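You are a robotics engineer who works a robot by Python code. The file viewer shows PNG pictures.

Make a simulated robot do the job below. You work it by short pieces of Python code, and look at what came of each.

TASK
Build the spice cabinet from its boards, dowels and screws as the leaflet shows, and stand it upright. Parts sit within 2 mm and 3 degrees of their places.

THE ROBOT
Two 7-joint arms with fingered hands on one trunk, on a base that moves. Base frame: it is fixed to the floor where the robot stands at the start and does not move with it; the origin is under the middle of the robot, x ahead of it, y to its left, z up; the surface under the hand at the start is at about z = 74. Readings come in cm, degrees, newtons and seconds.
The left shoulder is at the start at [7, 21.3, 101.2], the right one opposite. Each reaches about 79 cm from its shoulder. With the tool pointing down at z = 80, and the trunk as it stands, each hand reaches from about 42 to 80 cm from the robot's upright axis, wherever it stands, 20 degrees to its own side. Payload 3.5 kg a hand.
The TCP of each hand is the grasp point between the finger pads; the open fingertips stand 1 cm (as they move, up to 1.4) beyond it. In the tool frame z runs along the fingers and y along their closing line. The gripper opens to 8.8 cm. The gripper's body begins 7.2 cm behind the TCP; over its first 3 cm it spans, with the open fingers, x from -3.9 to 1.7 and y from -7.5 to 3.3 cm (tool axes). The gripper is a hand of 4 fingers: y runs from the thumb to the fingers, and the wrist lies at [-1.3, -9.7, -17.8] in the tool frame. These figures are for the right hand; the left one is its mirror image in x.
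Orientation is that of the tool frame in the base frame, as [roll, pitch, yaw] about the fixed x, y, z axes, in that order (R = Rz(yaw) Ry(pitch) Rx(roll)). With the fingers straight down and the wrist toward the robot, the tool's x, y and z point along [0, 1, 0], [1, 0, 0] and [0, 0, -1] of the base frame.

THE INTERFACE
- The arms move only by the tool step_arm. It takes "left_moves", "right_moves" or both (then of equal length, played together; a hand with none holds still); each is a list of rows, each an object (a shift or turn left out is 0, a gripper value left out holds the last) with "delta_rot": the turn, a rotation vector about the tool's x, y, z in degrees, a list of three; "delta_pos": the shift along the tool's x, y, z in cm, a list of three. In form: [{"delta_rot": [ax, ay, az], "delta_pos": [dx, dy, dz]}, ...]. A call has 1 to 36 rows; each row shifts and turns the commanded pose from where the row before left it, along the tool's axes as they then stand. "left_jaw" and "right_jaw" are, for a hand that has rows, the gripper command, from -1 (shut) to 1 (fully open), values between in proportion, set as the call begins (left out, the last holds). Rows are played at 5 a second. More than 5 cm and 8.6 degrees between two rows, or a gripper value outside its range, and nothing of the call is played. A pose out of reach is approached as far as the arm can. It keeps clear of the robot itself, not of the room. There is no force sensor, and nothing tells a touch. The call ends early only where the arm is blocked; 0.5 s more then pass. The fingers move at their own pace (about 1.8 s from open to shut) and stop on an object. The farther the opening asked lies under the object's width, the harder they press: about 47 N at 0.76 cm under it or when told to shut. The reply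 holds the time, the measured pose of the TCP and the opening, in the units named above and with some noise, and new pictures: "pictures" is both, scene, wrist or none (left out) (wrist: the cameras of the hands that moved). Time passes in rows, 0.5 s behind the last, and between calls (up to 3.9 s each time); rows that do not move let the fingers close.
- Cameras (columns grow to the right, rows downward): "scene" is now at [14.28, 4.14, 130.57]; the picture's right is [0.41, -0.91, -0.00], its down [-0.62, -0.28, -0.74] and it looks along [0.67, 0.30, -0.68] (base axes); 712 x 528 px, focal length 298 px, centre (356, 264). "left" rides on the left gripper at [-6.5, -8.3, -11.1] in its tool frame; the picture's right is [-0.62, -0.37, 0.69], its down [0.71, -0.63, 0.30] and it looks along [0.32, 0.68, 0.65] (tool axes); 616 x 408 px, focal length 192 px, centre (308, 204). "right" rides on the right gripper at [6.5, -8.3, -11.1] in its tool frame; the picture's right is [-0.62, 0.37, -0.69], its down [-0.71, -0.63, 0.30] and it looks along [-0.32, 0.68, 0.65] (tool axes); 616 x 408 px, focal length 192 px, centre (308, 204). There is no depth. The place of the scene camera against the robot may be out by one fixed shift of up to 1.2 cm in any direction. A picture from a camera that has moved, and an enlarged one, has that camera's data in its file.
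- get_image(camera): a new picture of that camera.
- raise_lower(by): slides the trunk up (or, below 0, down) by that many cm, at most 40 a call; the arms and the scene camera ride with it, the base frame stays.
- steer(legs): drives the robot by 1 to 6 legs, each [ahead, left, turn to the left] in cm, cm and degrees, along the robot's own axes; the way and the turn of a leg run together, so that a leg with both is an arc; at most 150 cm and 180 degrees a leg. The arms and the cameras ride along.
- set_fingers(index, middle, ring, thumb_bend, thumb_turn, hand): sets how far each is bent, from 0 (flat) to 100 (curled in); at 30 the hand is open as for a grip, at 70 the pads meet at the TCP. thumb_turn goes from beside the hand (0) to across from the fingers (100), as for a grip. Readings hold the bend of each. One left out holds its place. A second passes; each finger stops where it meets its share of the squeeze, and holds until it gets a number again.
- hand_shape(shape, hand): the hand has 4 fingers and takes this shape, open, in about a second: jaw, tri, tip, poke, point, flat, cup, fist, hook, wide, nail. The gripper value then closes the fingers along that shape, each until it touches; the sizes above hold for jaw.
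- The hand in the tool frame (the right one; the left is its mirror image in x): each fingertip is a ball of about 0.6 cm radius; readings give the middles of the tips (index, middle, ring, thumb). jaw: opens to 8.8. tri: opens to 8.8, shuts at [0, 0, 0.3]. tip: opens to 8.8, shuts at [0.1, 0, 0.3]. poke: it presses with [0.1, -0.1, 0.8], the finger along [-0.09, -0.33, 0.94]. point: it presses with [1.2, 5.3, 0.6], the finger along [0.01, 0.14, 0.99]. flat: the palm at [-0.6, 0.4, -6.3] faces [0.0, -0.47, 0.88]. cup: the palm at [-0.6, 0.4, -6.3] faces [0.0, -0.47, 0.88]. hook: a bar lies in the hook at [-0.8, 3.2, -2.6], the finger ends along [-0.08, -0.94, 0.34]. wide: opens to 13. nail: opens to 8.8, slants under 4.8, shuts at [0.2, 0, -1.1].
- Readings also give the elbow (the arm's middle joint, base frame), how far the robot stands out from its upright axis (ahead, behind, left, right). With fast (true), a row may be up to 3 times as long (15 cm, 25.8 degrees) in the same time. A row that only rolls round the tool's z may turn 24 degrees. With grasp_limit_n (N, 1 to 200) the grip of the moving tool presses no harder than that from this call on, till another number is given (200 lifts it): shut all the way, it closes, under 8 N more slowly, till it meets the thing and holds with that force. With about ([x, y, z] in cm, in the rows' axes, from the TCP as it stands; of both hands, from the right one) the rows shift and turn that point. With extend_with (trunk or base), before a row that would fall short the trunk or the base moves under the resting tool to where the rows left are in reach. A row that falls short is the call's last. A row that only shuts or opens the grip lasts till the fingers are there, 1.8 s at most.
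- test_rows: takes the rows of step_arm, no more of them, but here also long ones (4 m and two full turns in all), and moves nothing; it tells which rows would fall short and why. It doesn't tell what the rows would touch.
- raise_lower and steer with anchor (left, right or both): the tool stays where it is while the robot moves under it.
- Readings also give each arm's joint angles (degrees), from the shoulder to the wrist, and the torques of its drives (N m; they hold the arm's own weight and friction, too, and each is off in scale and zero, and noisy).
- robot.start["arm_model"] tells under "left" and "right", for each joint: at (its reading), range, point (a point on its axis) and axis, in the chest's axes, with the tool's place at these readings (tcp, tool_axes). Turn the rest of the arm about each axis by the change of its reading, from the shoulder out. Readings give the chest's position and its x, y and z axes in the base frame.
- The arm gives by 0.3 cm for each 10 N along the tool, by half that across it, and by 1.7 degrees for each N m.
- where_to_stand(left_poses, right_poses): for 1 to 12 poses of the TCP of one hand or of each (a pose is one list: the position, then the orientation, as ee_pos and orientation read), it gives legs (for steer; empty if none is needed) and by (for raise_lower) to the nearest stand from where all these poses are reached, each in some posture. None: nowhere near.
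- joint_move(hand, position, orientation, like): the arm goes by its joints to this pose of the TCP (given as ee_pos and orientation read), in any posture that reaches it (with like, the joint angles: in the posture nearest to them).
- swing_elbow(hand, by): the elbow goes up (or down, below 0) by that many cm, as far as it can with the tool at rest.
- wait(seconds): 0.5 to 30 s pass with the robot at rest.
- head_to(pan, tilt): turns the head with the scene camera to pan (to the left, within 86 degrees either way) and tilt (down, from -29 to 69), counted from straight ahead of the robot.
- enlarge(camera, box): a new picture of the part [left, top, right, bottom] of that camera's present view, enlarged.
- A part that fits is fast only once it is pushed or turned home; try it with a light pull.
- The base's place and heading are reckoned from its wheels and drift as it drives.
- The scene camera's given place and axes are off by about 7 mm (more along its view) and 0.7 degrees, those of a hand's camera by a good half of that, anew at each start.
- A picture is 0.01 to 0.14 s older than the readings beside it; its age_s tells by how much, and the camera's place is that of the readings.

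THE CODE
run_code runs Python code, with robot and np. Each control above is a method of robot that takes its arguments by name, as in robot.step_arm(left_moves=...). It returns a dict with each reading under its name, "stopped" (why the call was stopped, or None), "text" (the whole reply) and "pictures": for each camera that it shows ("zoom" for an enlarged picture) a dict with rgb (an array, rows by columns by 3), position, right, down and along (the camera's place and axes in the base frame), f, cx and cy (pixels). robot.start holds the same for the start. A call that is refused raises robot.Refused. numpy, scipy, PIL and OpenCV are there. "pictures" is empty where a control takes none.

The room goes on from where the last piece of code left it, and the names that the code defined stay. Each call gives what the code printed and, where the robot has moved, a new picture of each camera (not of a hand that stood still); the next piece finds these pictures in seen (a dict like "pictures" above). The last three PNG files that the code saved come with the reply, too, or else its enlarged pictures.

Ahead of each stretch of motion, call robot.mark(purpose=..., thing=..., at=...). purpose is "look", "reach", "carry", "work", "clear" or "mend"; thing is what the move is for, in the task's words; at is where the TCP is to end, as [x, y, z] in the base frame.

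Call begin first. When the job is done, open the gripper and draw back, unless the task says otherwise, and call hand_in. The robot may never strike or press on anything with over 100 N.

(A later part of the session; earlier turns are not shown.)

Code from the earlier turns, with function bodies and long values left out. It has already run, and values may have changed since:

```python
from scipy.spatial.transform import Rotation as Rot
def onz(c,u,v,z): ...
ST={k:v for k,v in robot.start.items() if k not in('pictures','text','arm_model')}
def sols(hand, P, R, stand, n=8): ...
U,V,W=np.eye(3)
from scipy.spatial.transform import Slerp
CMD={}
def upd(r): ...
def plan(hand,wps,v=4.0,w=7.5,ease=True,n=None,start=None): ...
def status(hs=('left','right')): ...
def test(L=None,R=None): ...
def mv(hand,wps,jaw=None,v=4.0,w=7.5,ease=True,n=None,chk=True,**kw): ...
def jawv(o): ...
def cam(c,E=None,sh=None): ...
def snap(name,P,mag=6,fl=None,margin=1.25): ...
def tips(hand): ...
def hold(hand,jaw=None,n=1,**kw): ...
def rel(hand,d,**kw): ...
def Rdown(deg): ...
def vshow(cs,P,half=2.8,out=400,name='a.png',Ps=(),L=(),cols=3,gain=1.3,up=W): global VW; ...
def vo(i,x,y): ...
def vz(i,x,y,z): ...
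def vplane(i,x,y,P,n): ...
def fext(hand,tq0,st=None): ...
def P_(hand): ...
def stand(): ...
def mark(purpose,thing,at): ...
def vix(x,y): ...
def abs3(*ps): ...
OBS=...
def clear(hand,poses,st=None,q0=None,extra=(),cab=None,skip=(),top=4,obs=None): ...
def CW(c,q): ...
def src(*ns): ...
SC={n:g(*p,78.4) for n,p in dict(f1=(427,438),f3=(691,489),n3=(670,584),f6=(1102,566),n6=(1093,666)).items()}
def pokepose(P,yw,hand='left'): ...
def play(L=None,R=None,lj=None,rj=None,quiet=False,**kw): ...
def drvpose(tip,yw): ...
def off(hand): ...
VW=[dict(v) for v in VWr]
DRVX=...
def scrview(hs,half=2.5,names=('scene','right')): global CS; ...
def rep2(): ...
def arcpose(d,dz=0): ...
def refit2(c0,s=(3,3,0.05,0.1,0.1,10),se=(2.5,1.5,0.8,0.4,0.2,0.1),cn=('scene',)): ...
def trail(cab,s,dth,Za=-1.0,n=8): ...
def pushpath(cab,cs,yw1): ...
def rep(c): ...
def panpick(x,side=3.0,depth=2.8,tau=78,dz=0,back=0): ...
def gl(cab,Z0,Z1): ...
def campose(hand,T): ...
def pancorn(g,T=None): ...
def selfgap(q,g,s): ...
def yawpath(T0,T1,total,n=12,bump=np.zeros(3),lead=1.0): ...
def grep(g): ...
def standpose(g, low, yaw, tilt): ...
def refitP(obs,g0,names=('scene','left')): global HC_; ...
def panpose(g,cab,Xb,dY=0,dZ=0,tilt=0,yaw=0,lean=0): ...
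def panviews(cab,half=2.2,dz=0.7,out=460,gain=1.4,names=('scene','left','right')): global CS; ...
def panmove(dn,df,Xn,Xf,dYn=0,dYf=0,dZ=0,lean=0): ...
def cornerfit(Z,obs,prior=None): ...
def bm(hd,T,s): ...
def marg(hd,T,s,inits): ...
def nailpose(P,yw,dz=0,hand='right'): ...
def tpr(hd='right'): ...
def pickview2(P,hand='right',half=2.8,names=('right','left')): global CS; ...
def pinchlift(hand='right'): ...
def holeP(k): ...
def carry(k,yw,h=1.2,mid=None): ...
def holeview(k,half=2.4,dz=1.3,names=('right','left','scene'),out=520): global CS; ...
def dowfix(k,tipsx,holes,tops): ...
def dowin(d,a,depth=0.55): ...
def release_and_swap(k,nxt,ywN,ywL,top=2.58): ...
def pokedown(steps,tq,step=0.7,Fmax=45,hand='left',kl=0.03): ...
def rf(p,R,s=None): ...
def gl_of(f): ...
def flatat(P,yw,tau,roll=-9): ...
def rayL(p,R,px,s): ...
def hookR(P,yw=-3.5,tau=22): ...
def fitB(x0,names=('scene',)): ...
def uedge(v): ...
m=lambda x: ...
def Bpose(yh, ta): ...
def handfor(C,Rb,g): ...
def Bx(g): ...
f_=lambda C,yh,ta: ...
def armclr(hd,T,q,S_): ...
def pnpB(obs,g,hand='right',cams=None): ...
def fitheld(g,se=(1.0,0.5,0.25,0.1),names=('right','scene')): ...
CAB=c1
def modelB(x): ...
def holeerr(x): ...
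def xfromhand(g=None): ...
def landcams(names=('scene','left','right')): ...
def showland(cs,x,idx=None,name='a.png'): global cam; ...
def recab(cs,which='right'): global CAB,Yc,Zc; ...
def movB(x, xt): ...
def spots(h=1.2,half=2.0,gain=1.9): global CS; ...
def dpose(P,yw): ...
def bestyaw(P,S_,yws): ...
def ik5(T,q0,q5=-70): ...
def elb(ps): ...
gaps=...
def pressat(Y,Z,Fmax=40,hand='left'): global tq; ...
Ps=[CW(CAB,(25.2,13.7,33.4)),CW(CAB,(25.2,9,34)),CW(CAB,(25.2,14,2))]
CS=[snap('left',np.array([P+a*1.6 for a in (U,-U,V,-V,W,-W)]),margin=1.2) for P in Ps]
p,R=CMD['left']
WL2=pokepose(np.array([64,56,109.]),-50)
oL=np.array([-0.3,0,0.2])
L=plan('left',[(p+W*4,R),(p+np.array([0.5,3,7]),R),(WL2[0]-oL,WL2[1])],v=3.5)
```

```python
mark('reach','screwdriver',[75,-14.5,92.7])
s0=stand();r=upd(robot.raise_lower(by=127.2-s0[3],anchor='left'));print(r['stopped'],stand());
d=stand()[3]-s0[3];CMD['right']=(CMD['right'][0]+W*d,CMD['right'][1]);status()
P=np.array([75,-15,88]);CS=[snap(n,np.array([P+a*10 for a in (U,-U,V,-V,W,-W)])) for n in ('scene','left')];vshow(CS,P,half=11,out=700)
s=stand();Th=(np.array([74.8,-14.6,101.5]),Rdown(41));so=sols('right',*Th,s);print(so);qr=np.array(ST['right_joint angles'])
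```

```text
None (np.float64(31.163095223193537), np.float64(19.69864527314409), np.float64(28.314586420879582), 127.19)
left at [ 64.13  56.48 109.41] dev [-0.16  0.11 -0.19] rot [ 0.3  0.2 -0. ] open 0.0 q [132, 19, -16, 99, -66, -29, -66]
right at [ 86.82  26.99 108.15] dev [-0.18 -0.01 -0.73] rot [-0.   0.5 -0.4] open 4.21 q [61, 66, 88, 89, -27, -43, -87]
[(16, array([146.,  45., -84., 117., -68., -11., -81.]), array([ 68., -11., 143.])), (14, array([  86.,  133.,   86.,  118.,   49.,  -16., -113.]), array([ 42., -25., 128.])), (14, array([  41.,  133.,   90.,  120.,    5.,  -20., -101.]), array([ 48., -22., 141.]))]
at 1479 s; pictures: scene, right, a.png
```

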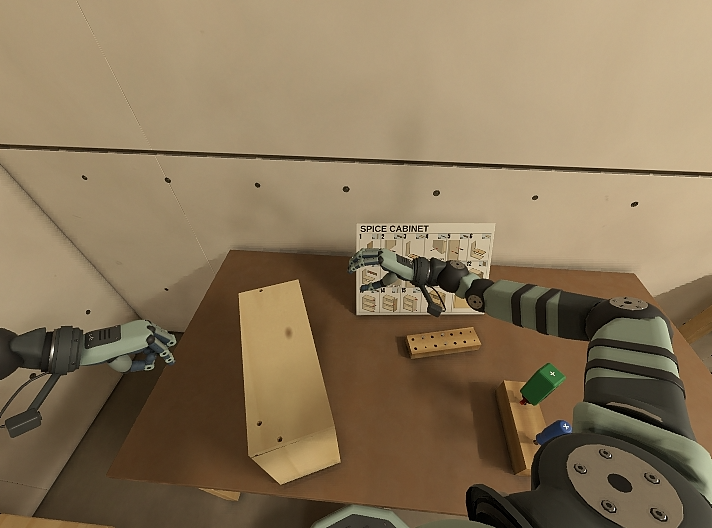

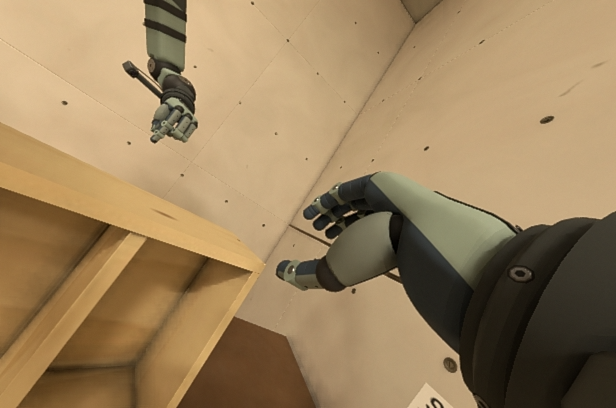

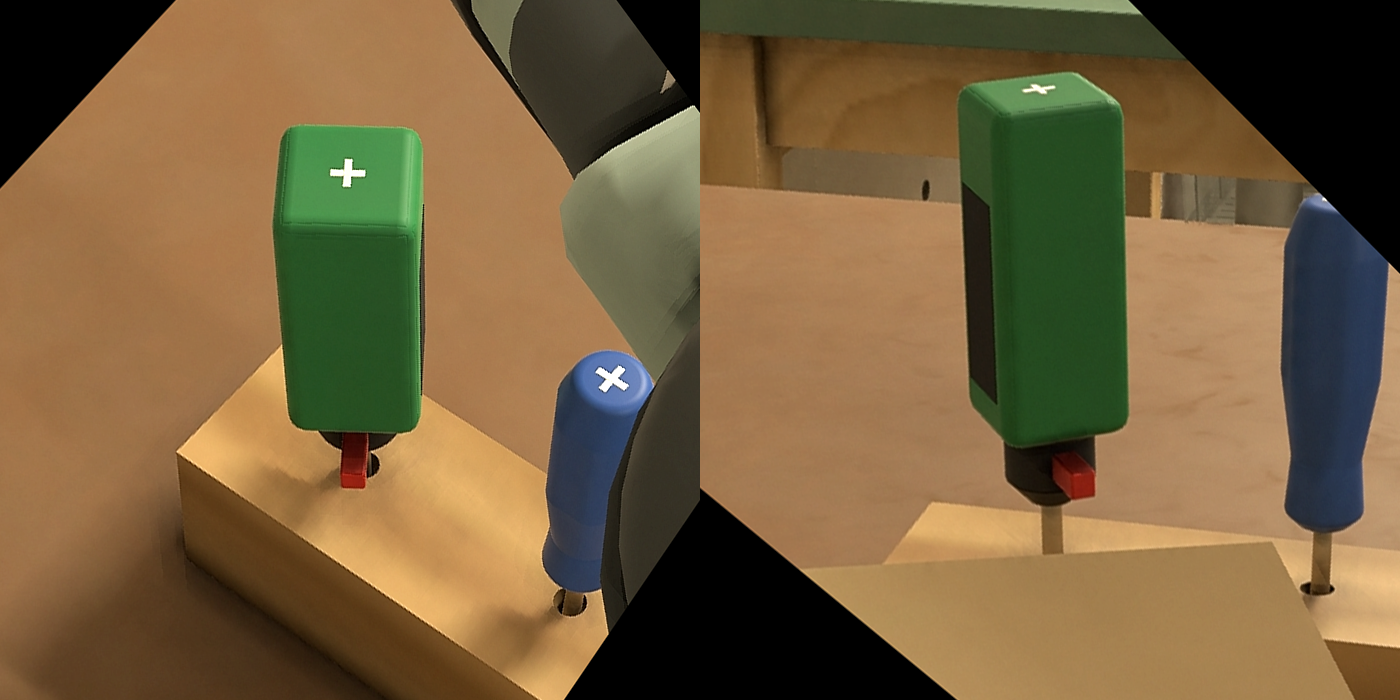

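```python
gt=abs3((348,173),(1039,89));gl_=abs3((357,432),(1049,447));print((gt-gl_)/np.linalg.norm(gt-gl_))
a=vz(0,330,173,gt[2]);b=vz(0,366,173,gt[2]);print(np.degrees(np.arctan2(*(a-b)[1::-1])))
a=vz(0,283,224,gt[2]);b=vz(0,409,225,gt[2]);print(np.degrees(np.arctan2(*(a-b)[1::-1])),np.linalg.norm(a-b))
Th=(np.array([gt[0]-0.5,gt[1]+0.6,101.5]),Rdown(41));oR=np.array([0,-0.2,-0.8])
Rr=plan('right',[(np.array([84,8,106.]),Slerp([0,1],Rot.from_matrix([CMD['right'][1],Th[1]]))(0.55).as_matrix()),(Th[0]-oR+np.array([1.5,2,2]),Th[1]),(Th[0]-oR,Th[1])],v=4,w=7.5);print(len(Rr));clear('right',Rr)
test(R=Rr+[(Th[0]-oR-W*9,Th[1])])
```

```text
abs (array([ 75.37, -15.31,  96.3 ]), array([0.06, 0.06]))
abs (array([ 74.5 , -14.35,  84.88]), array([0.33, 0.33]))
[ 0.08 -0.08  0.99]
39.521928618607355
38.947913343716834 3.6010218492357255
14
right ikerr 0.0 [(4.5, 'drv', 'tcp', 13), (8.7, 'leaf', 'wrist', 0), (9.5, 'blue', 'tcp', 13), (14.2, 'B', 'tcp', 0)] q [75, 134, 89, 120, 40, -18, -110]
test: every row is in reach
at 1479 s; pictures: scene
```

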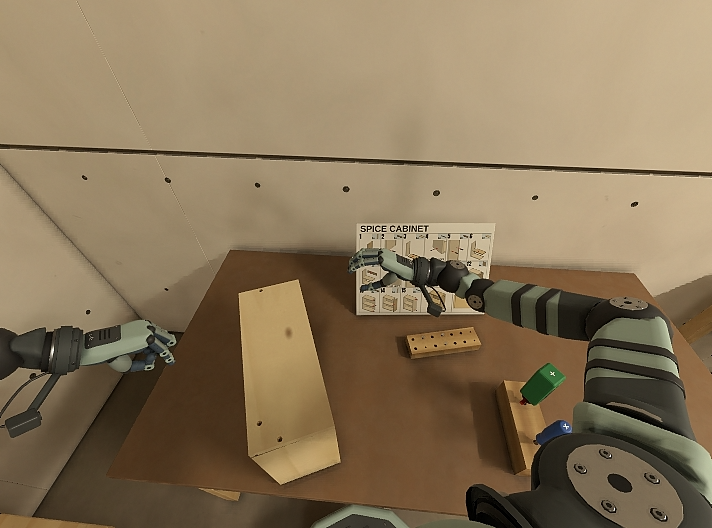

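```python
play(R=Rr,rj=jawv(7.8));tpr('right')
P=np.array([75,-15,90]);CS=[snap(n,np.array([P+a*9 for a in (U,-U,V,-V,W,-W)])) for n in ('right','left','scene')];vshow(CS,P,half=10,out=600)
```

```text
right at [ 74.27 -14.55 101.62] dev [-0.6  -0.04 -0.68] rot [ 0.1  0.3 -0.2] open 7.92 q [63, 134, 89, 121, 27, -19, -107]
1482.1 7.92 [[0.39, 4.54, 0.43], [-1.01, 4.46, 0.33], [-2.29, 4.52, 0.03], [-0.02, -4.58, 0.31]] [34.0, 35.0, 35.0, 33.0, 98.0]
at 1482 s; pictures: scene, right, a.png
```

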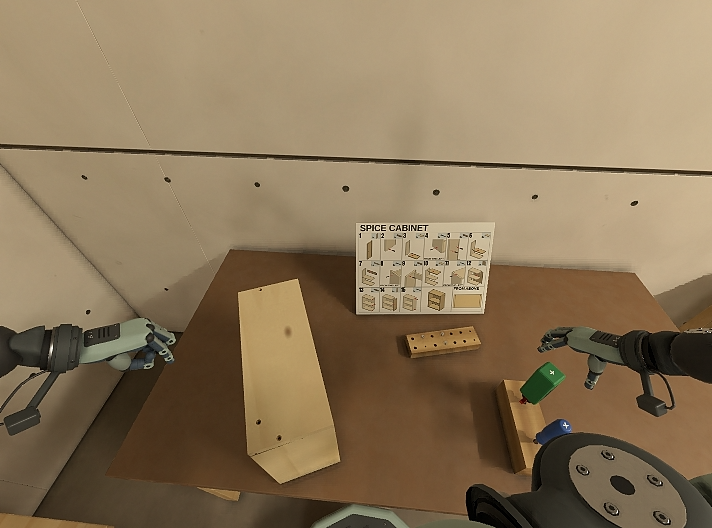

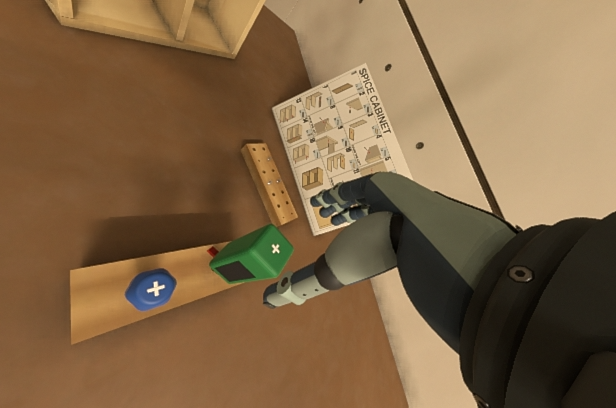

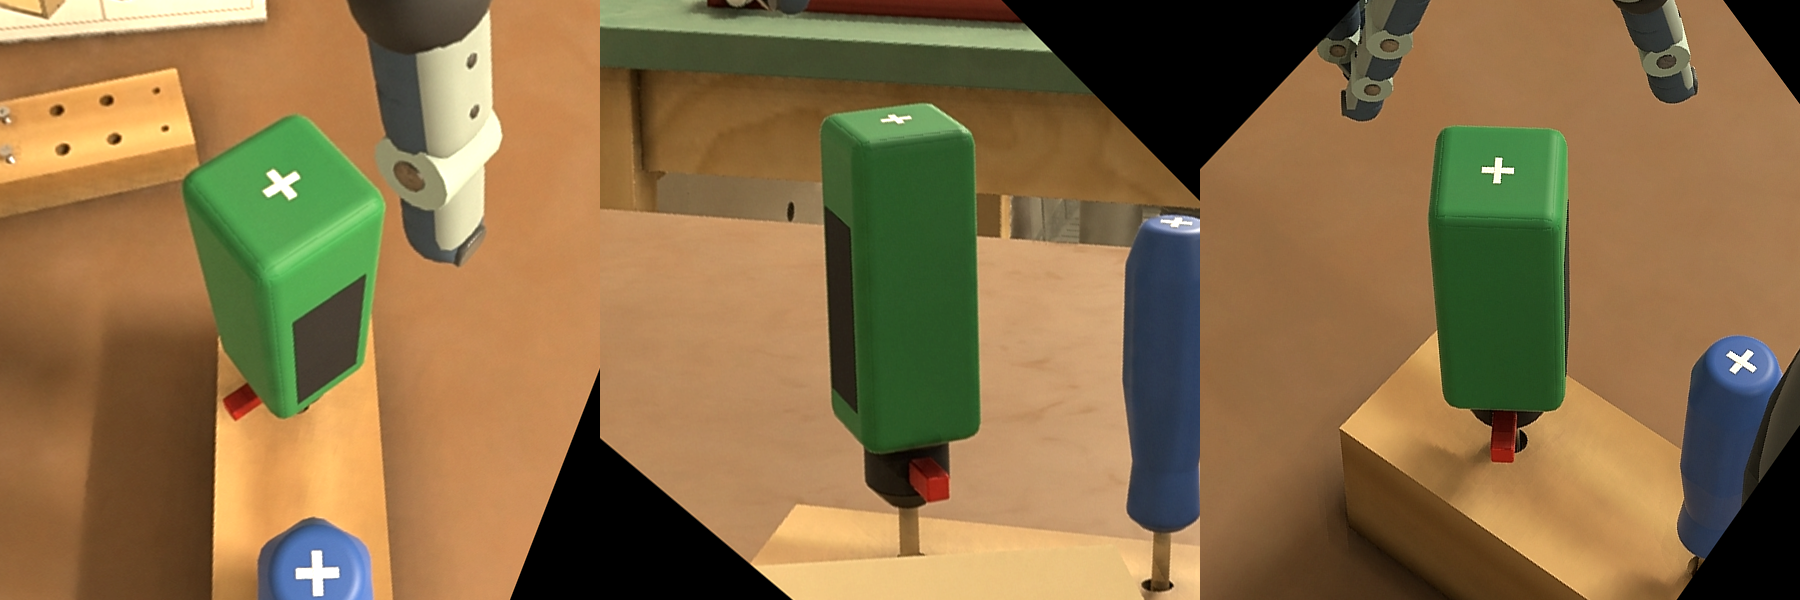

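```python
g1_=vz(0,281,184,96.45);print(g1_,vz(2,1498,170,96.45),abs3((281,184),(896,119),(1498,170)))
tp=tips('right');print(tp.round(2));print('scene tips',vplane(2,1362,100,tp[0],VW[2]['M'][:,2]),vplane(2,1675,82,tp[3],VW[2]['M'][:,2]))
Rg=Rdown(40);ax_=g1_+np.array([-0.08,-0.05,0]);Tg=(np.r_[ax_[:2],92.5]-Rg@np.array([-0.8,0.1,0]),Rg);oR=off('right');print(Tg[0],oR)
```

```text
abs (array([ 75.07, -14.78,  96.48]), array([0.25, 0.22, 0.37]))
[ 75.08 -14.52  96.45] [ 75.25 -15.23  96.45] [ 75.07 -14.78  96.48]
[[ 77.44 -11.29 101.18]
 [ 78.3  -12.4  101.27]
 [ 79.18 -13.33 101.56]
 [ 70.81 -17.56 101.33]]
scene tips [ 77.46 -11.64 101.38] [ 70.75 -17.98 101.53]
[ 74.41 -14.02  92.5 ] [-0.6  -0.04 -0.68]
at 1482 s; pictures: none, as the robot has not moved
```

```python
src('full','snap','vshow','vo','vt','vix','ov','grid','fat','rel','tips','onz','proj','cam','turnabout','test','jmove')
status()
P=np.array([75.08,-14.52,93.0])
CS=[snap(n,np.array([P-W*14,P+W*12,P+V*8,P-V*8,P+U*8,P-U*8])) for n in ('scene','right')]
vshow(CS,P,half=12,out=700)
```

```text
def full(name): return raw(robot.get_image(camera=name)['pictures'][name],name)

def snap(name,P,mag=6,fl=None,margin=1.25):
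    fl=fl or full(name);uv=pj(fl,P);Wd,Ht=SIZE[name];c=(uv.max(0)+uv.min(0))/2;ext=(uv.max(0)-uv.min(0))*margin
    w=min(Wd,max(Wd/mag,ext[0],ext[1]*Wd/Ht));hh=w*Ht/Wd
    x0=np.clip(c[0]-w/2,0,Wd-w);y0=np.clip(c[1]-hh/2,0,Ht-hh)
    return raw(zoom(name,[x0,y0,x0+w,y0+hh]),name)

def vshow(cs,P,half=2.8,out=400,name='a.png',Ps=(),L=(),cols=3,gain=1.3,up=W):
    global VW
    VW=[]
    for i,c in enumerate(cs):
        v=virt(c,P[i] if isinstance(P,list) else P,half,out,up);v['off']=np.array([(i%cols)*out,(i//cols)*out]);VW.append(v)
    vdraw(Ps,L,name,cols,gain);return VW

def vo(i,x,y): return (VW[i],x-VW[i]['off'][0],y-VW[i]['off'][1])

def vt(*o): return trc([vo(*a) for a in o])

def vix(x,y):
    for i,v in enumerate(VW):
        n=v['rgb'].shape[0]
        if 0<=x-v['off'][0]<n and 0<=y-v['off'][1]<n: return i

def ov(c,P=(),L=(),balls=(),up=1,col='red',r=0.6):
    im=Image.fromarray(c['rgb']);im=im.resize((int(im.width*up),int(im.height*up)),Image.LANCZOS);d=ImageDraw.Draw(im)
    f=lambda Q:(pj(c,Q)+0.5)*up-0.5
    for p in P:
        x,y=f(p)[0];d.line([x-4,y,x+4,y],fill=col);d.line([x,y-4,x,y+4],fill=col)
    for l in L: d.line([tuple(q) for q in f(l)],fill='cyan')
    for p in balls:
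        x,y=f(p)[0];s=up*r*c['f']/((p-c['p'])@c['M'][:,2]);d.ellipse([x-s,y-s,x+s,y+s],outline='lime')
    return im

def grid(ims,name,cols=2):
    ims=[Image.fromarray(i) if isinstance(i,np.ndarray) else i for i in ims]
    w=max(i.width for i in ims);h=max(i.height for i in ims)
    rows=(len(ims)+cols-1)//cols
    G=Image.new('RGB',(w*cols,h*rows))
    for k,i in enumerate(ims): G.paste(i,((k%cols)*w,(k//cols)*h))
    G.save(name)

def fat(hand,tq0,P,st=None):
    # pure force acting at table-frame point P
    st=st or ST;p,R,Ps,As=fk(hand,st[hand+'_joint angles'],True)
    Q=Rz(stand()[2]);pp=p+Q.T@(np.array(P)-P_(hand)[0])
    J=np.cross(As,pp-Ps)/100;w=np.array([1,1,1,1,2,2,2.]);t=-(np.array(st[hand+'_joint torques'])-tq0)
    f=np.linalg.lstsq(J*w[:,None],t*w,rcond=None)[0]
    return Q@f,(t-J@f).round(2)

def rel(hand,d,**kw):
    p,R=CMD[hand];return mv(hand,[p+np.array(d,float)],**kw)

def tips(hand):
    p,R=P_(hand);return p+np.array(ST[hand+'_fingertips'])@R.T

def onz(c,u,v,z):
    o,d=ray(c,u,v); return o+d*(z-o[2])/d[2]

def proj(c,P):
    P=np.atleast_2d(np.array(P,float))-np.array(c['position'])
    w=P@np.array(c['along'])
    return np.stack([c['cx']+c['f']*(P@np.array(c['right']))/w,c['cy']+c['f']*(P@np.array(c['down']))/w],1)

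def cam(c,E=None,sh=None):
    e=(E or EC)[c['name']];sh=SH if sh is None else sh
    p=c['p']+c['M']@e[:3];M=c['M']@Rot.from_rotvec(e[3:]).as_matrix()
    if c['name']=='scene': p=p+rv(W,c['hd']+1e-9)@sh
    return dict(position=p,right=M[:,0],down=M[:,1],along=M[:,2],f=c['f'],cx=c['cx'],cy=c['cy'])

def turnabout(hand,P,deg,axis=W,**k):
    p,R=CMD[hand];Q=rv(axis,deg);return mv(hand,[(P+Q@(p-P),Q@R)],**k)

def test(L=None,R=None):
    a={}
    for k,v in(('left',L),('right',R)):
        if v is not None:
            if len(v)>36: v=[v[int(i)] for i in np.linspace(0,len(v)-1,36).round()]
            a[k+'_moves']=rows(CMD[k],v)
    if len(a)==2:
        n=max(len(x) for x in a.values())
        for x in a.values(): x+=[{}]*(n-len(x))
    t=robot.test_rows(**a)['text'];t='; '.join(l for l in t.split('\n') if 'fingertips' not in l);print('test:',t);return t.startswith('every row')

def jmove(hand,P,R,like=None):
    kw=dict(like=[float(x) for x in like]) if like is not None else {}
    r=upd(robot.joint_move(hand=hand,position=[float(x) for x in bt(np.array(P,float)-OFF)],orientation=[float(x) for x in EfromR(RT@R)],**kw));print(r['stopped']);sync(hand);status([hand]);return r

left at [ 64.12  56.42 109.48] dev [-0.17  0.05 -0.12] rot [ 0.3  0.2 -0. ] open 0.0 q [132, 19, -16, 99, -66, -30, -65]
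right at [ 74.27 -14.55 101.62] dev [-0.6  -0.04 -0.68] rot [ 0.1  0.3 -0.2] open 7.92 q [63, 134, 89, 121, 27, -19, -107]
at 1482 s; pictures: a.png
```

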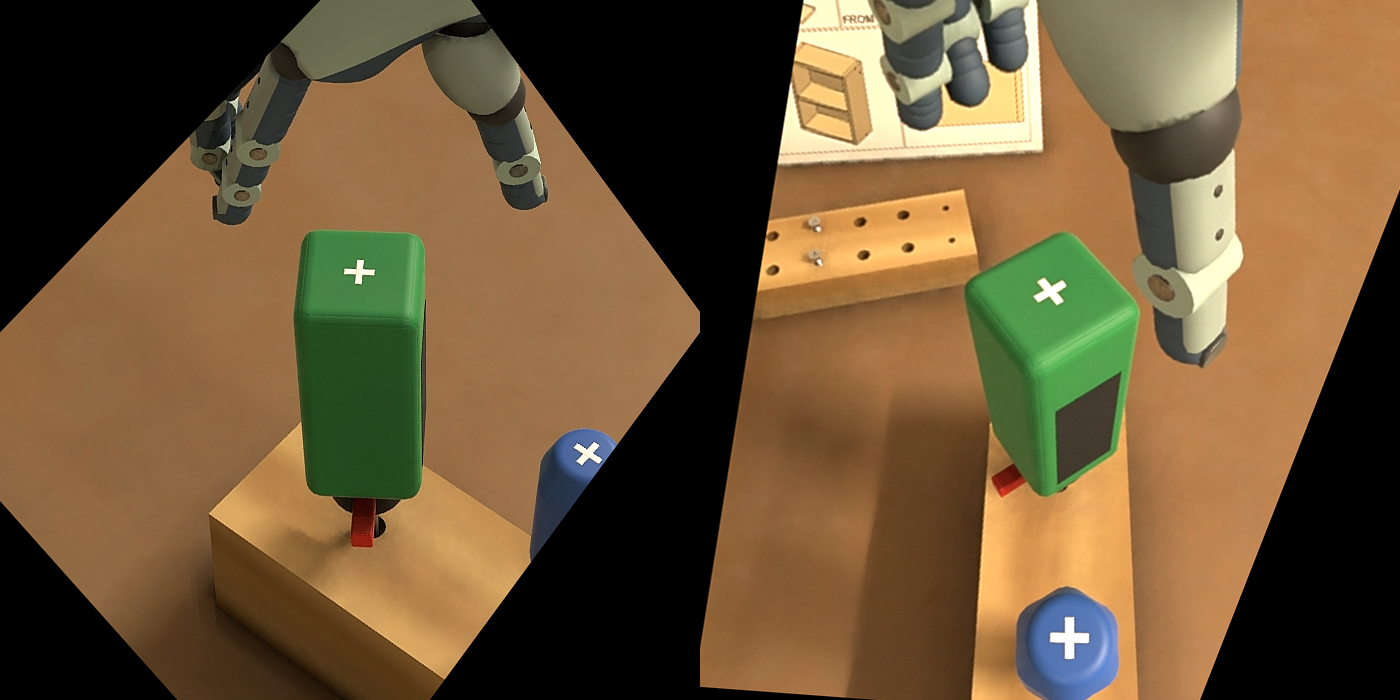

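```python
mark('reach','powered screwdriver',Tg[0])
o=off('right')
mv('right',[(Tg[0]-o+W*4,Tg[1]),(Tg[0]-o,Tg[1])],v=2.5)
status(['right']);print(tips('right'))
P=np.array([75.08,-14.52,92.0])
CS=[snap(n,np.array([P-W*12,P+W*8,P+V*8,P-V*8,P+U*8,P-U*8])) for n in ('scene','right')]
vshow(CS,P,half=8,out=700,Ps=list(tips('right')))
```

```text
right at [ 74.25 -13.89  92.57] dev [-0.76  0.09 -0.61] rot [ 0.3  0.5 -0.3] open 7.92 q [68, 124, 68, 115, 15, -11, -113]
right at [ 74.25 -13.89  92.57] dev [-0.76  0.09 -0.61] rot [ 0.3  0.5 -0.3] open 7.92 q [68, 124, 68, 115, 15, -11, -113]
[[ 77.49 -10.68  92.13]
 [ 78.32 -11.81  92.22]
 [ 79.19 -12.76  92.5 ]
 [ 70.73 -16.83  92.28]]
at 1484 s; pictures: scene, right, a.png
```

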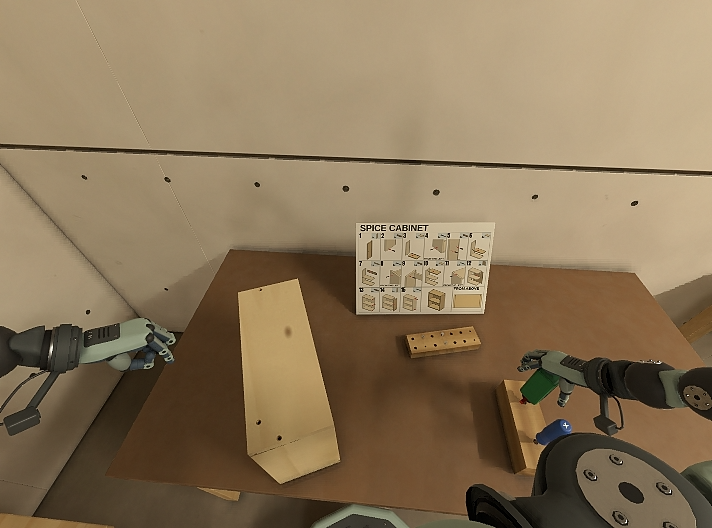

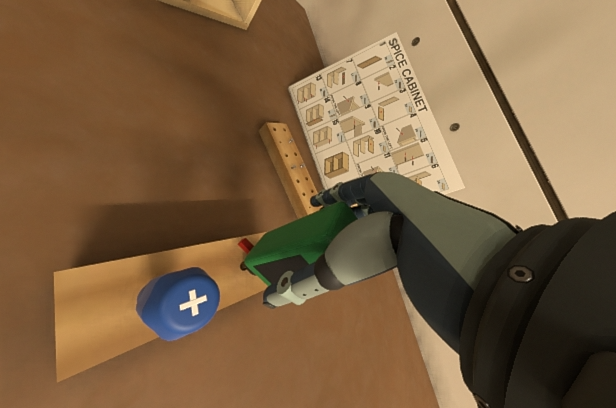

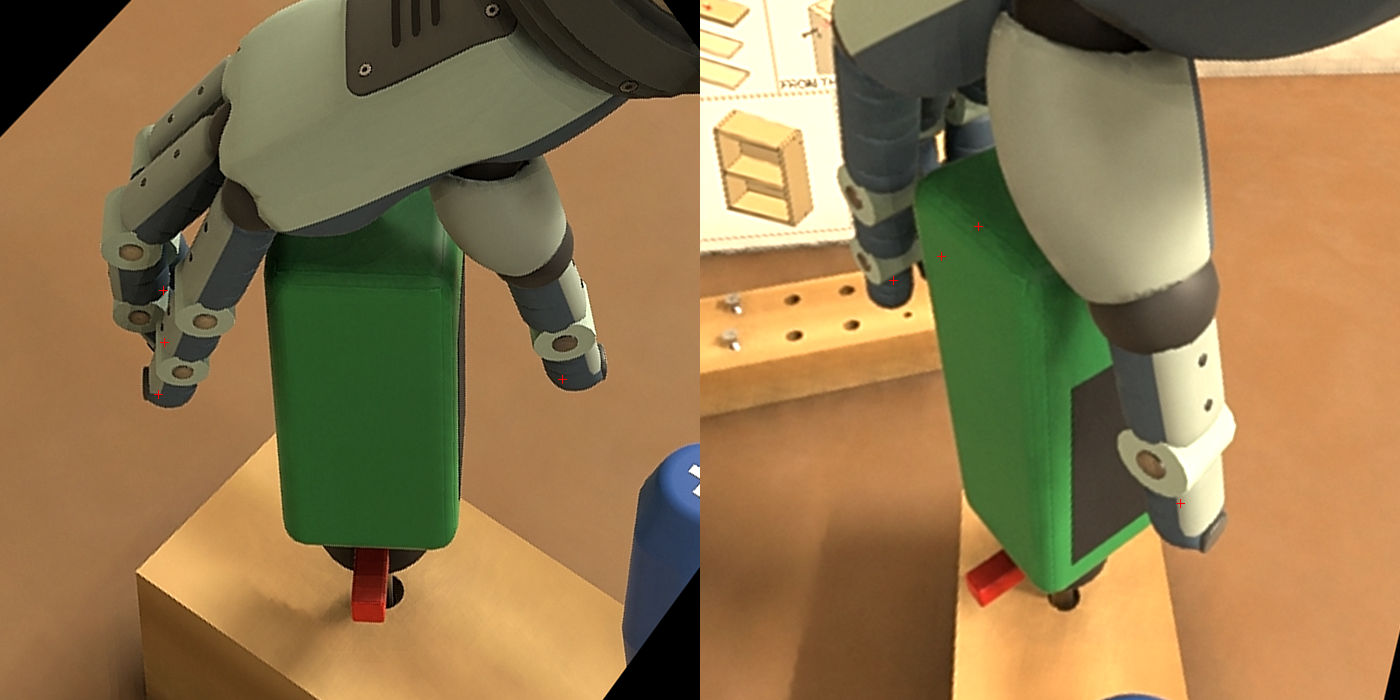

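```python
tq=np.array(ST['right_joint torques'])
hold('right',-1,n=1,grasp_limit_n=200)
status(['right']);print(ST['right_fingertips'],fext('right',tq))
P=np.array([75.08,-14.52,88.0])
CS=[snap(n,np.array([P-W*12,P+W*12,P+V*8,P-V*8,P+U*8,P-U*8])) for n in ('scene','right')]
vshow(CS,P,half=9,out=700,Ps=list(tips('right')))
```

```text
right at [ 74.33 -13.97  92.51] dev [-0.68  0.01 -0.67] rot [ 0.3  0.5 -0.4] open 4.26 q [68, 124, 68, 115, 15, -11, -113]
right at [ 74.33 -13.97  92.51] dev [-0.68  0.01 -0.67] rot [ 0.3  0.5 -0.4] open 4.26 q [68, 124, 68, 115, 15, -11, -113]
[[0.56, 2.87, 0.4], [-0.9, 2.25, 0.3], [-2.23, 2.25, 0.01], [-0.02, -3.07, 0.25]] [0.41 0.13 0.32]
at 1486 s; pictures: scene, right, a.png
```

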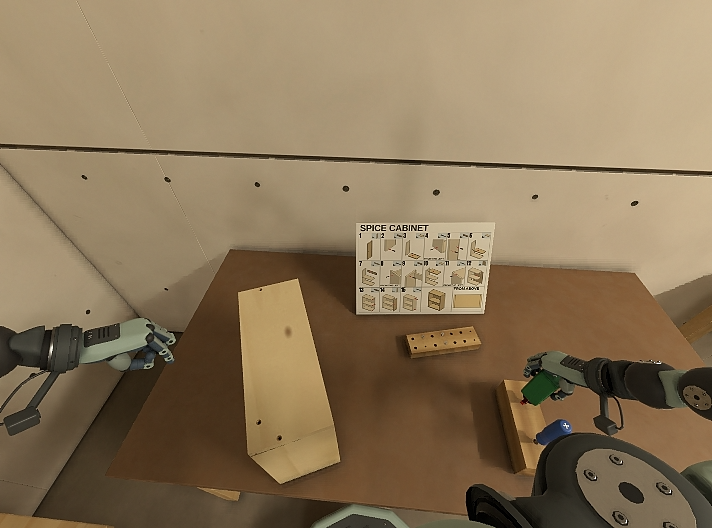

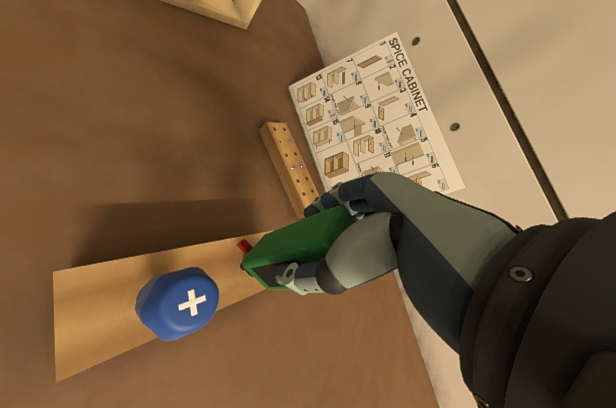

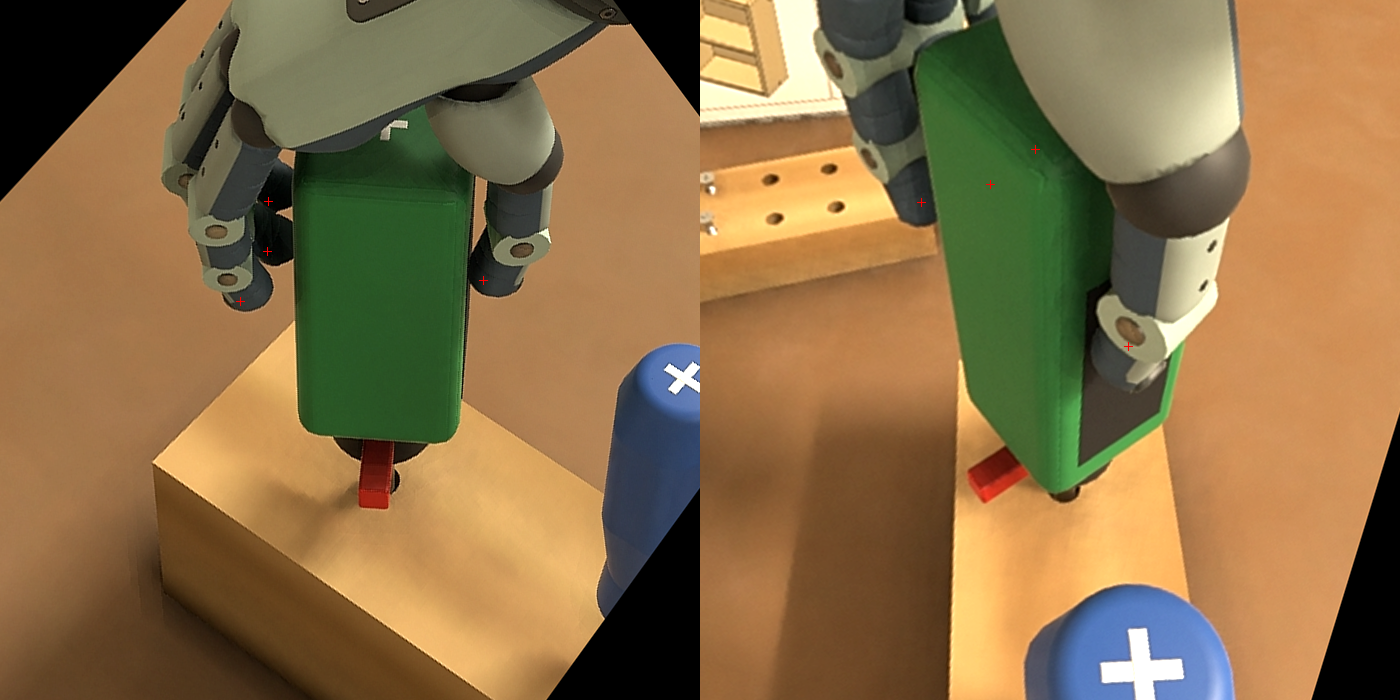

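```python
upd(robot.wait(seconds=0.5))
status(['right']);print(ST['right_fingertips'],fext('right',tq))
CS=[snap(n,np.array([P-W*12,P+W*12,P+V*8,P-V*8,P+U*8,P-U*8])) for n in ('scene','right')]
vshow(CS,P,half=9,out=700,Ps=list(tips('right')))
```

```text
right at [ 74.33 -13.97  92.52] dev [-0.68  0.01 -0.66] rot [ 0.3  0.5 -0.4] open 3.76 q [68, 124, 68, 115, 15, -11, -113]
[[0.54, 2.26, 0.36], [-0.9, 2.25, 0.3], [-2.23, 2.25, 0.01], [-0.02, -3.07, 0.25]] [-0.01 -0.06  1.35]
at 1486 s; pictures: scene, right, a.png
```

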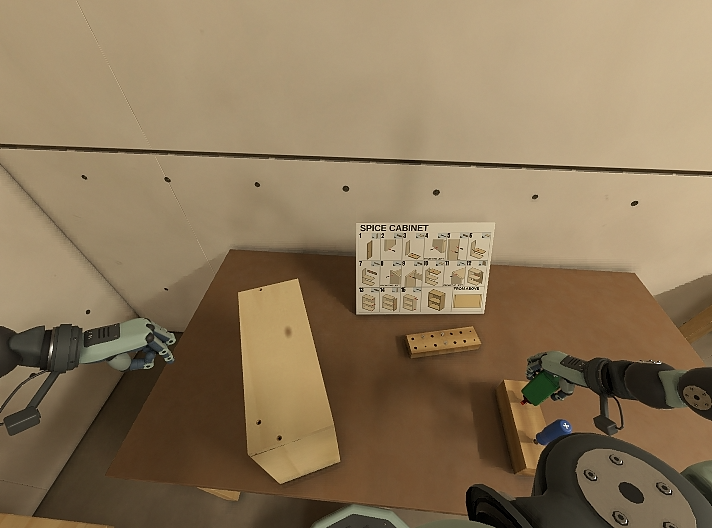

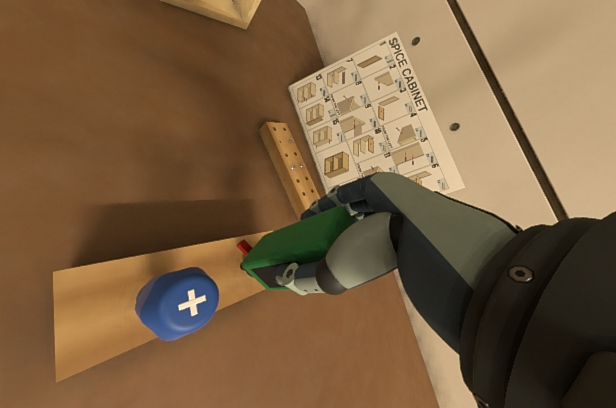

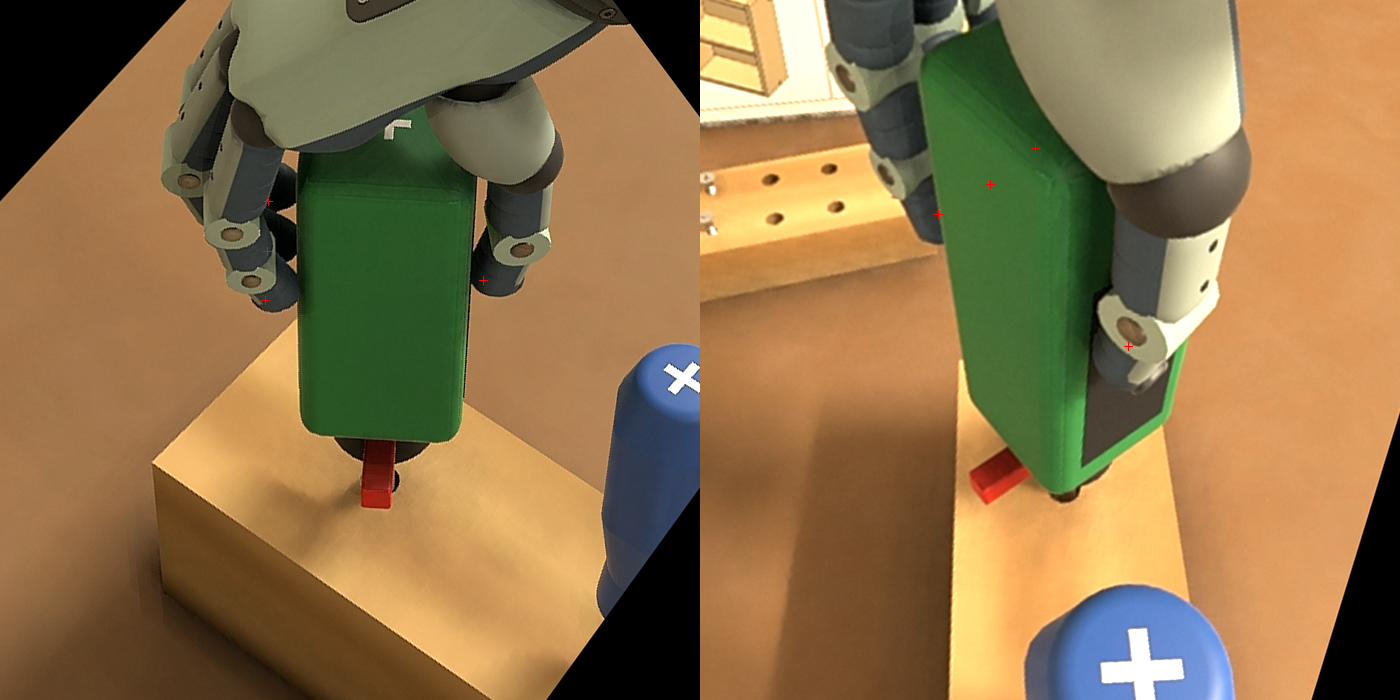

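```python
HOLE_TCP=(P_('right')[0].copy(),P_('right')[1].copy());HOLE_CMD=(CMD['right'][0].copy(),CMD['right'][1].copy())
c0=CS[0]
mark('carry','powered screwdriver',[74.3,-14,101.5])
r=rel('right',W*1.2,n=3,jaw=-1)
status(['right']);print(ST['right_fingertips'],fext('right',tq))
print(r['text'][-1500:])
CS=[snap(n,np.array([P-W*12,P+W*12,P+V*8,P-V*8,P+U*8,P-U*8])) for n in ('scene','right')]
vshow(CS,P,half=9,out=700,Ps=list(tips('right')))
```

```text
right at [ 74.4  -14.02  93.68] dev [-0.61 -0.04 -0.7 ] rot [ 0.2  0.6 -0.4] open 2.34 q [67, 125, 71, 116, 17, -12, -112]
right at [ 74.4  -14.02  93.68] dev [-0.61 -0.04 -0.7 ] rot [ 0.2  0.6 -0.4] open 2.34 q [67, 125, 71, 116, 17, -12, -112]
[[0.55, 2.02, 0.47], [-0.68, 2.0, 0.27], [-2.32, 1.81, 0.05], [0.27, -2.63, 0.32]] [ 0.85 -0.05 -4.29]
time_s: 1487.4
left_ee_pos: [41.51, 76.43, 109.48]
left_orientation: [161.0, 5.1, 58.7]
left_opening: 0.0
left_shape: poke
left_bend: [71.0, 93.0, 95.0, 100.0, 100.0]
left_fingertips: [[-0.18, -0.03, 0.21], [0.69, -0.33, -4.0], [2.08, -0.71, -4.83], [-0.53, -0.35, -3.42]]
left_joint angles: [131.7, 19.1, -16.0, 98.8, -65.6, -29.5, -65.5]
left_joint torques: [12.76, -4.23, 0.69, -2.89, -1.11, 0.13, 0.09]
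left_elbow: [18.87, 73.74, 143.4]
right_ee_pos: [74.79, 13.52, 93.68]
right_orientation: [-179.7, -0.5, 149.2]
right_opening: 2.34
right_shape: jaw
right_bend: [57.0, 58.0, 59.0, 55.0, 99.0]
right_fingertips: [[0.55, 2.02, 0.47], [-0.68, 2.0, 0.27], [-2.32, 1.81, 0.05], [0.27, -2.63, 0.32]]
right_joint angles: [67.4, 125.4, 71.1, 116.0, 17.0, -11.7, -111.8]
right_joint torques: [-2.28, 4.98, 5.77, 1.57, -1.08, -0.49, 0.36]
right_elbow: [52.4, -6.05, 131.87]
right joints allow a turn about the tool's z of: [70.0, -60.0]
trunk travel left (down, up): [-83.5, 0.5]
robot x, y, heading: [22.75, 30.79, 47.9]
stands out: [51.3, 26.5, 43.1, 58.1]
chest position: [22.77, 30.72, 126.81]
chest axes: [[0.6723, 0.7403, -0.0019], [-0.7403, 0.6723, 0.0015], [0.0023, 0.0004, 1.0]]
head pan, tilt: [-22.0, 46.0]
at 1487 s; pictures: scene, right, a.png
```

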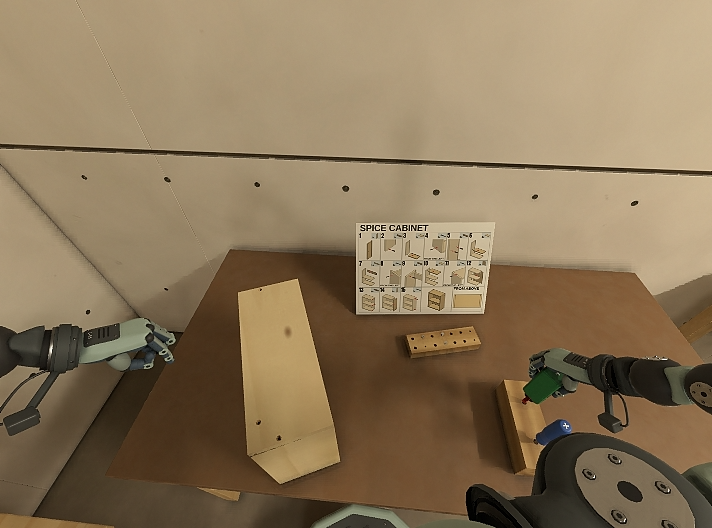

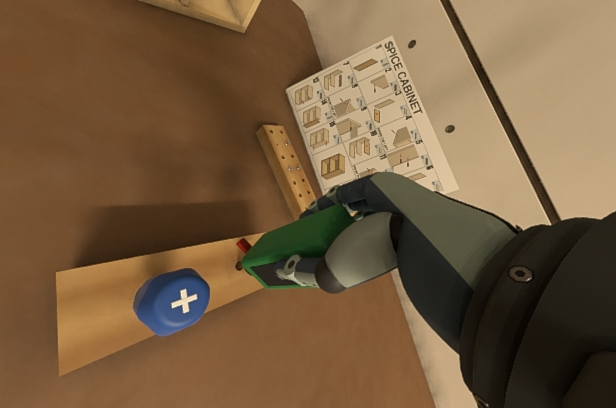

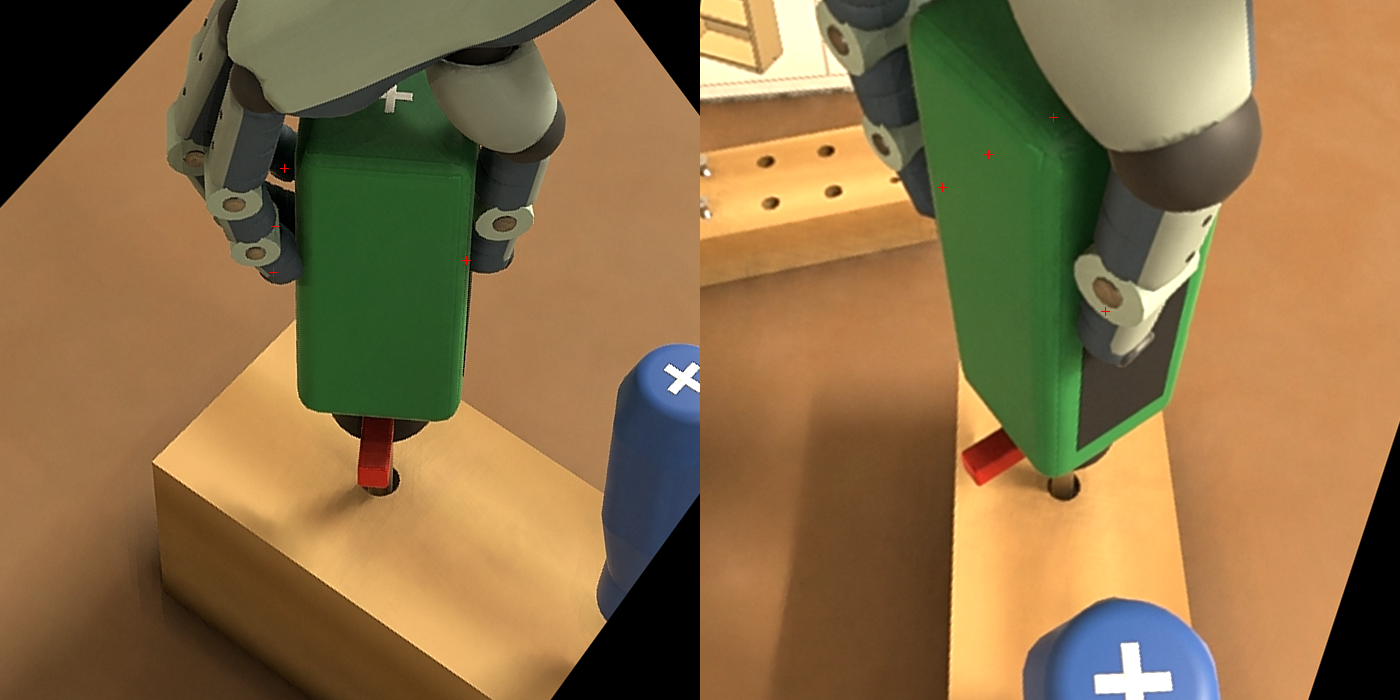

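```python
HOLE=abs3((380,483),(1063,487))
for p in ((380,483),(1063,487)):
    v,x,y=vo(vix(*p),*p);print(onz(cam(v),x,y,81.4))
Pr=np.array([93.5,4.0,78.0])
CS=[snap(n,np.array([Pr+V*9,Pr-V*9,Pr+U*5,Pr-U*5])) for n in ('scene','right')]
vshow(CS,Pr,half=9,out=900,cols=2)
print(SC)
```

```text
abs (array([ 74.25, -14.94,  81.78]), array([0.12, 0.12]))
[ 74.53 -15.17  81.4 ]
[ 74.29 -14.94  81.4 ]
{'f1': array([93.05,  8.31, 78.4 ]), 'f3': array([94.35,  2.41, 78.4 ]), 'n3': array([91.43,  1.84, 78.4 ])}
at 1487 s; pictures: a.png
```

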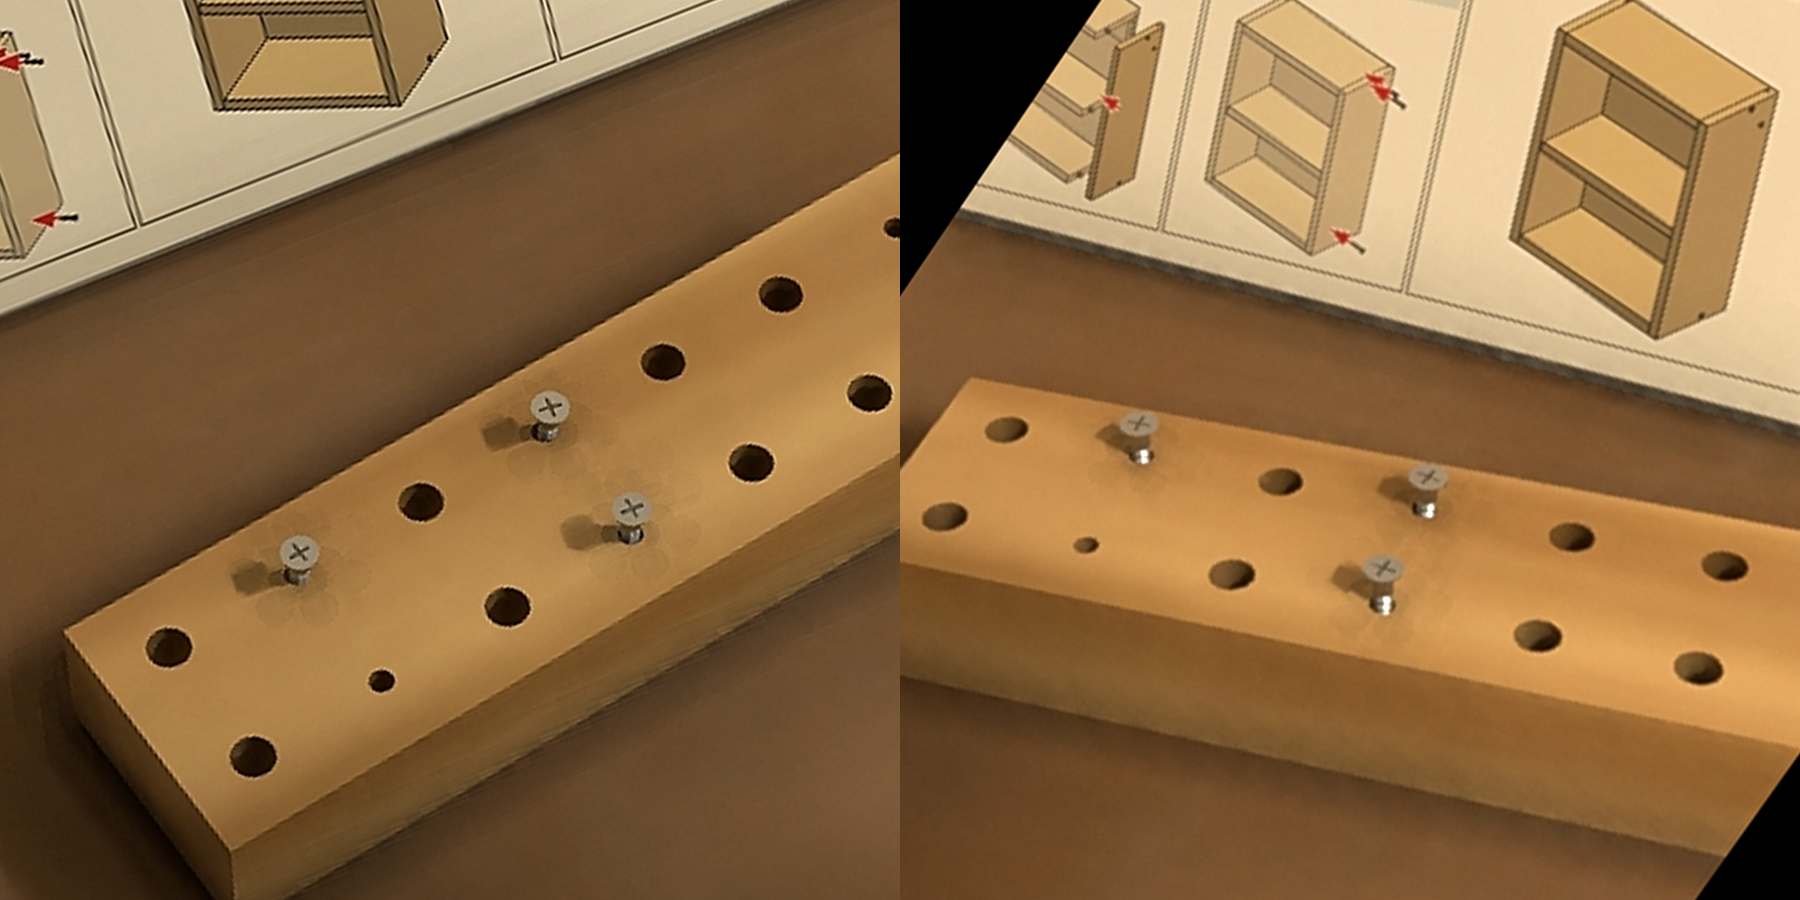

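```python
HOLE=np.array([74.35,-15.0,81.4])
new={}
for k,ps in dict(f1=((300,552),(1139,423)),f3=((550,406),(1428,476)),n3=((631,508),(1383,568))).items():
    a=abs3(*ps);zz=[onz(cam(vo(vix(*p),*p)[0]),*vo(vix(*p),*p)[1:],78.4) for p in ps];print(k,zz);new[k]=np.mean(zz,axis=0)
SC=new;print(SC)
OBS.pop('drv',None) if isinstance(OBS,dict) else print(type(OBS))
BT=np.array([-0.8,0.1,18.3]);BA=np.array([0,0,1.])
p0,R0=CMD['right'];hs=SC['n3'];T=drvpose(hs+W*2.2,40)
mark('reach','screw in the rack',T[0])
o=off('right')
mv('right',[(p0+W*4,R0),(p0+W*8,R0),(p0+W*9+(T[0]-p0)*np.array([.25,.25,0]),R0),(T[0]-o+W*2.5-(T[0]-p0)*np.array([.15,.15,0]),T[1]),(T[0]-o,T[1])],v=3.0)
status(['right']);print(ST['right_fingertips'])
scrview(hs,half=3.5)
```

```text
abs (array([91.78,  7.76, 78.45]), array([0.16, 0.16]))
f1 [array([91.99,  7.68, 78.4 ]), array([91.61,  7.78, 78.4 ])]
abs (array([93.32,  1.95, 78.44]), array([0.18, 0.18]))
f3 [array([93.54,  1.84, 78.4 ]), array([93.12,  1.99, 78.4 ])]
abs (array([90.5 ,  1.31, 78.44]), array([0.18, 0.18]))
n3 [array([90.72,  1.2 , 78.4 ]), array([90.31,  1.33, 78.4 ])]
{'f1': array([91.8 ,  7.73, 78.4 ]), 'f3': array([93.33,  1.91, 78.4 ]), 'n3': array([90.51,  1.27, 78.4 ])}
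right at [89.83  1.61 98.85] dev [-0.69 -0.25 -0.75] rot [ 0.3  0.5 -0.4] open 2.2 q [61, 93, 107, 108, 41, 3, -89]
right at [89.83  1.61 98.85] dev [-0.69 -0.25 -0.75] rot [ 0.3  0.5 -0.4] open 2.2 q [61, 93, 107, 108, 41, 3, -89]
[[0.56, 1.99, 0.41], [-0.99, 2.01, 0.37], [-2.32, 1.81, 0.05], [0.16, -2.62, 0.35]]
at 1490 s; pictures: scene, right, a.png
```

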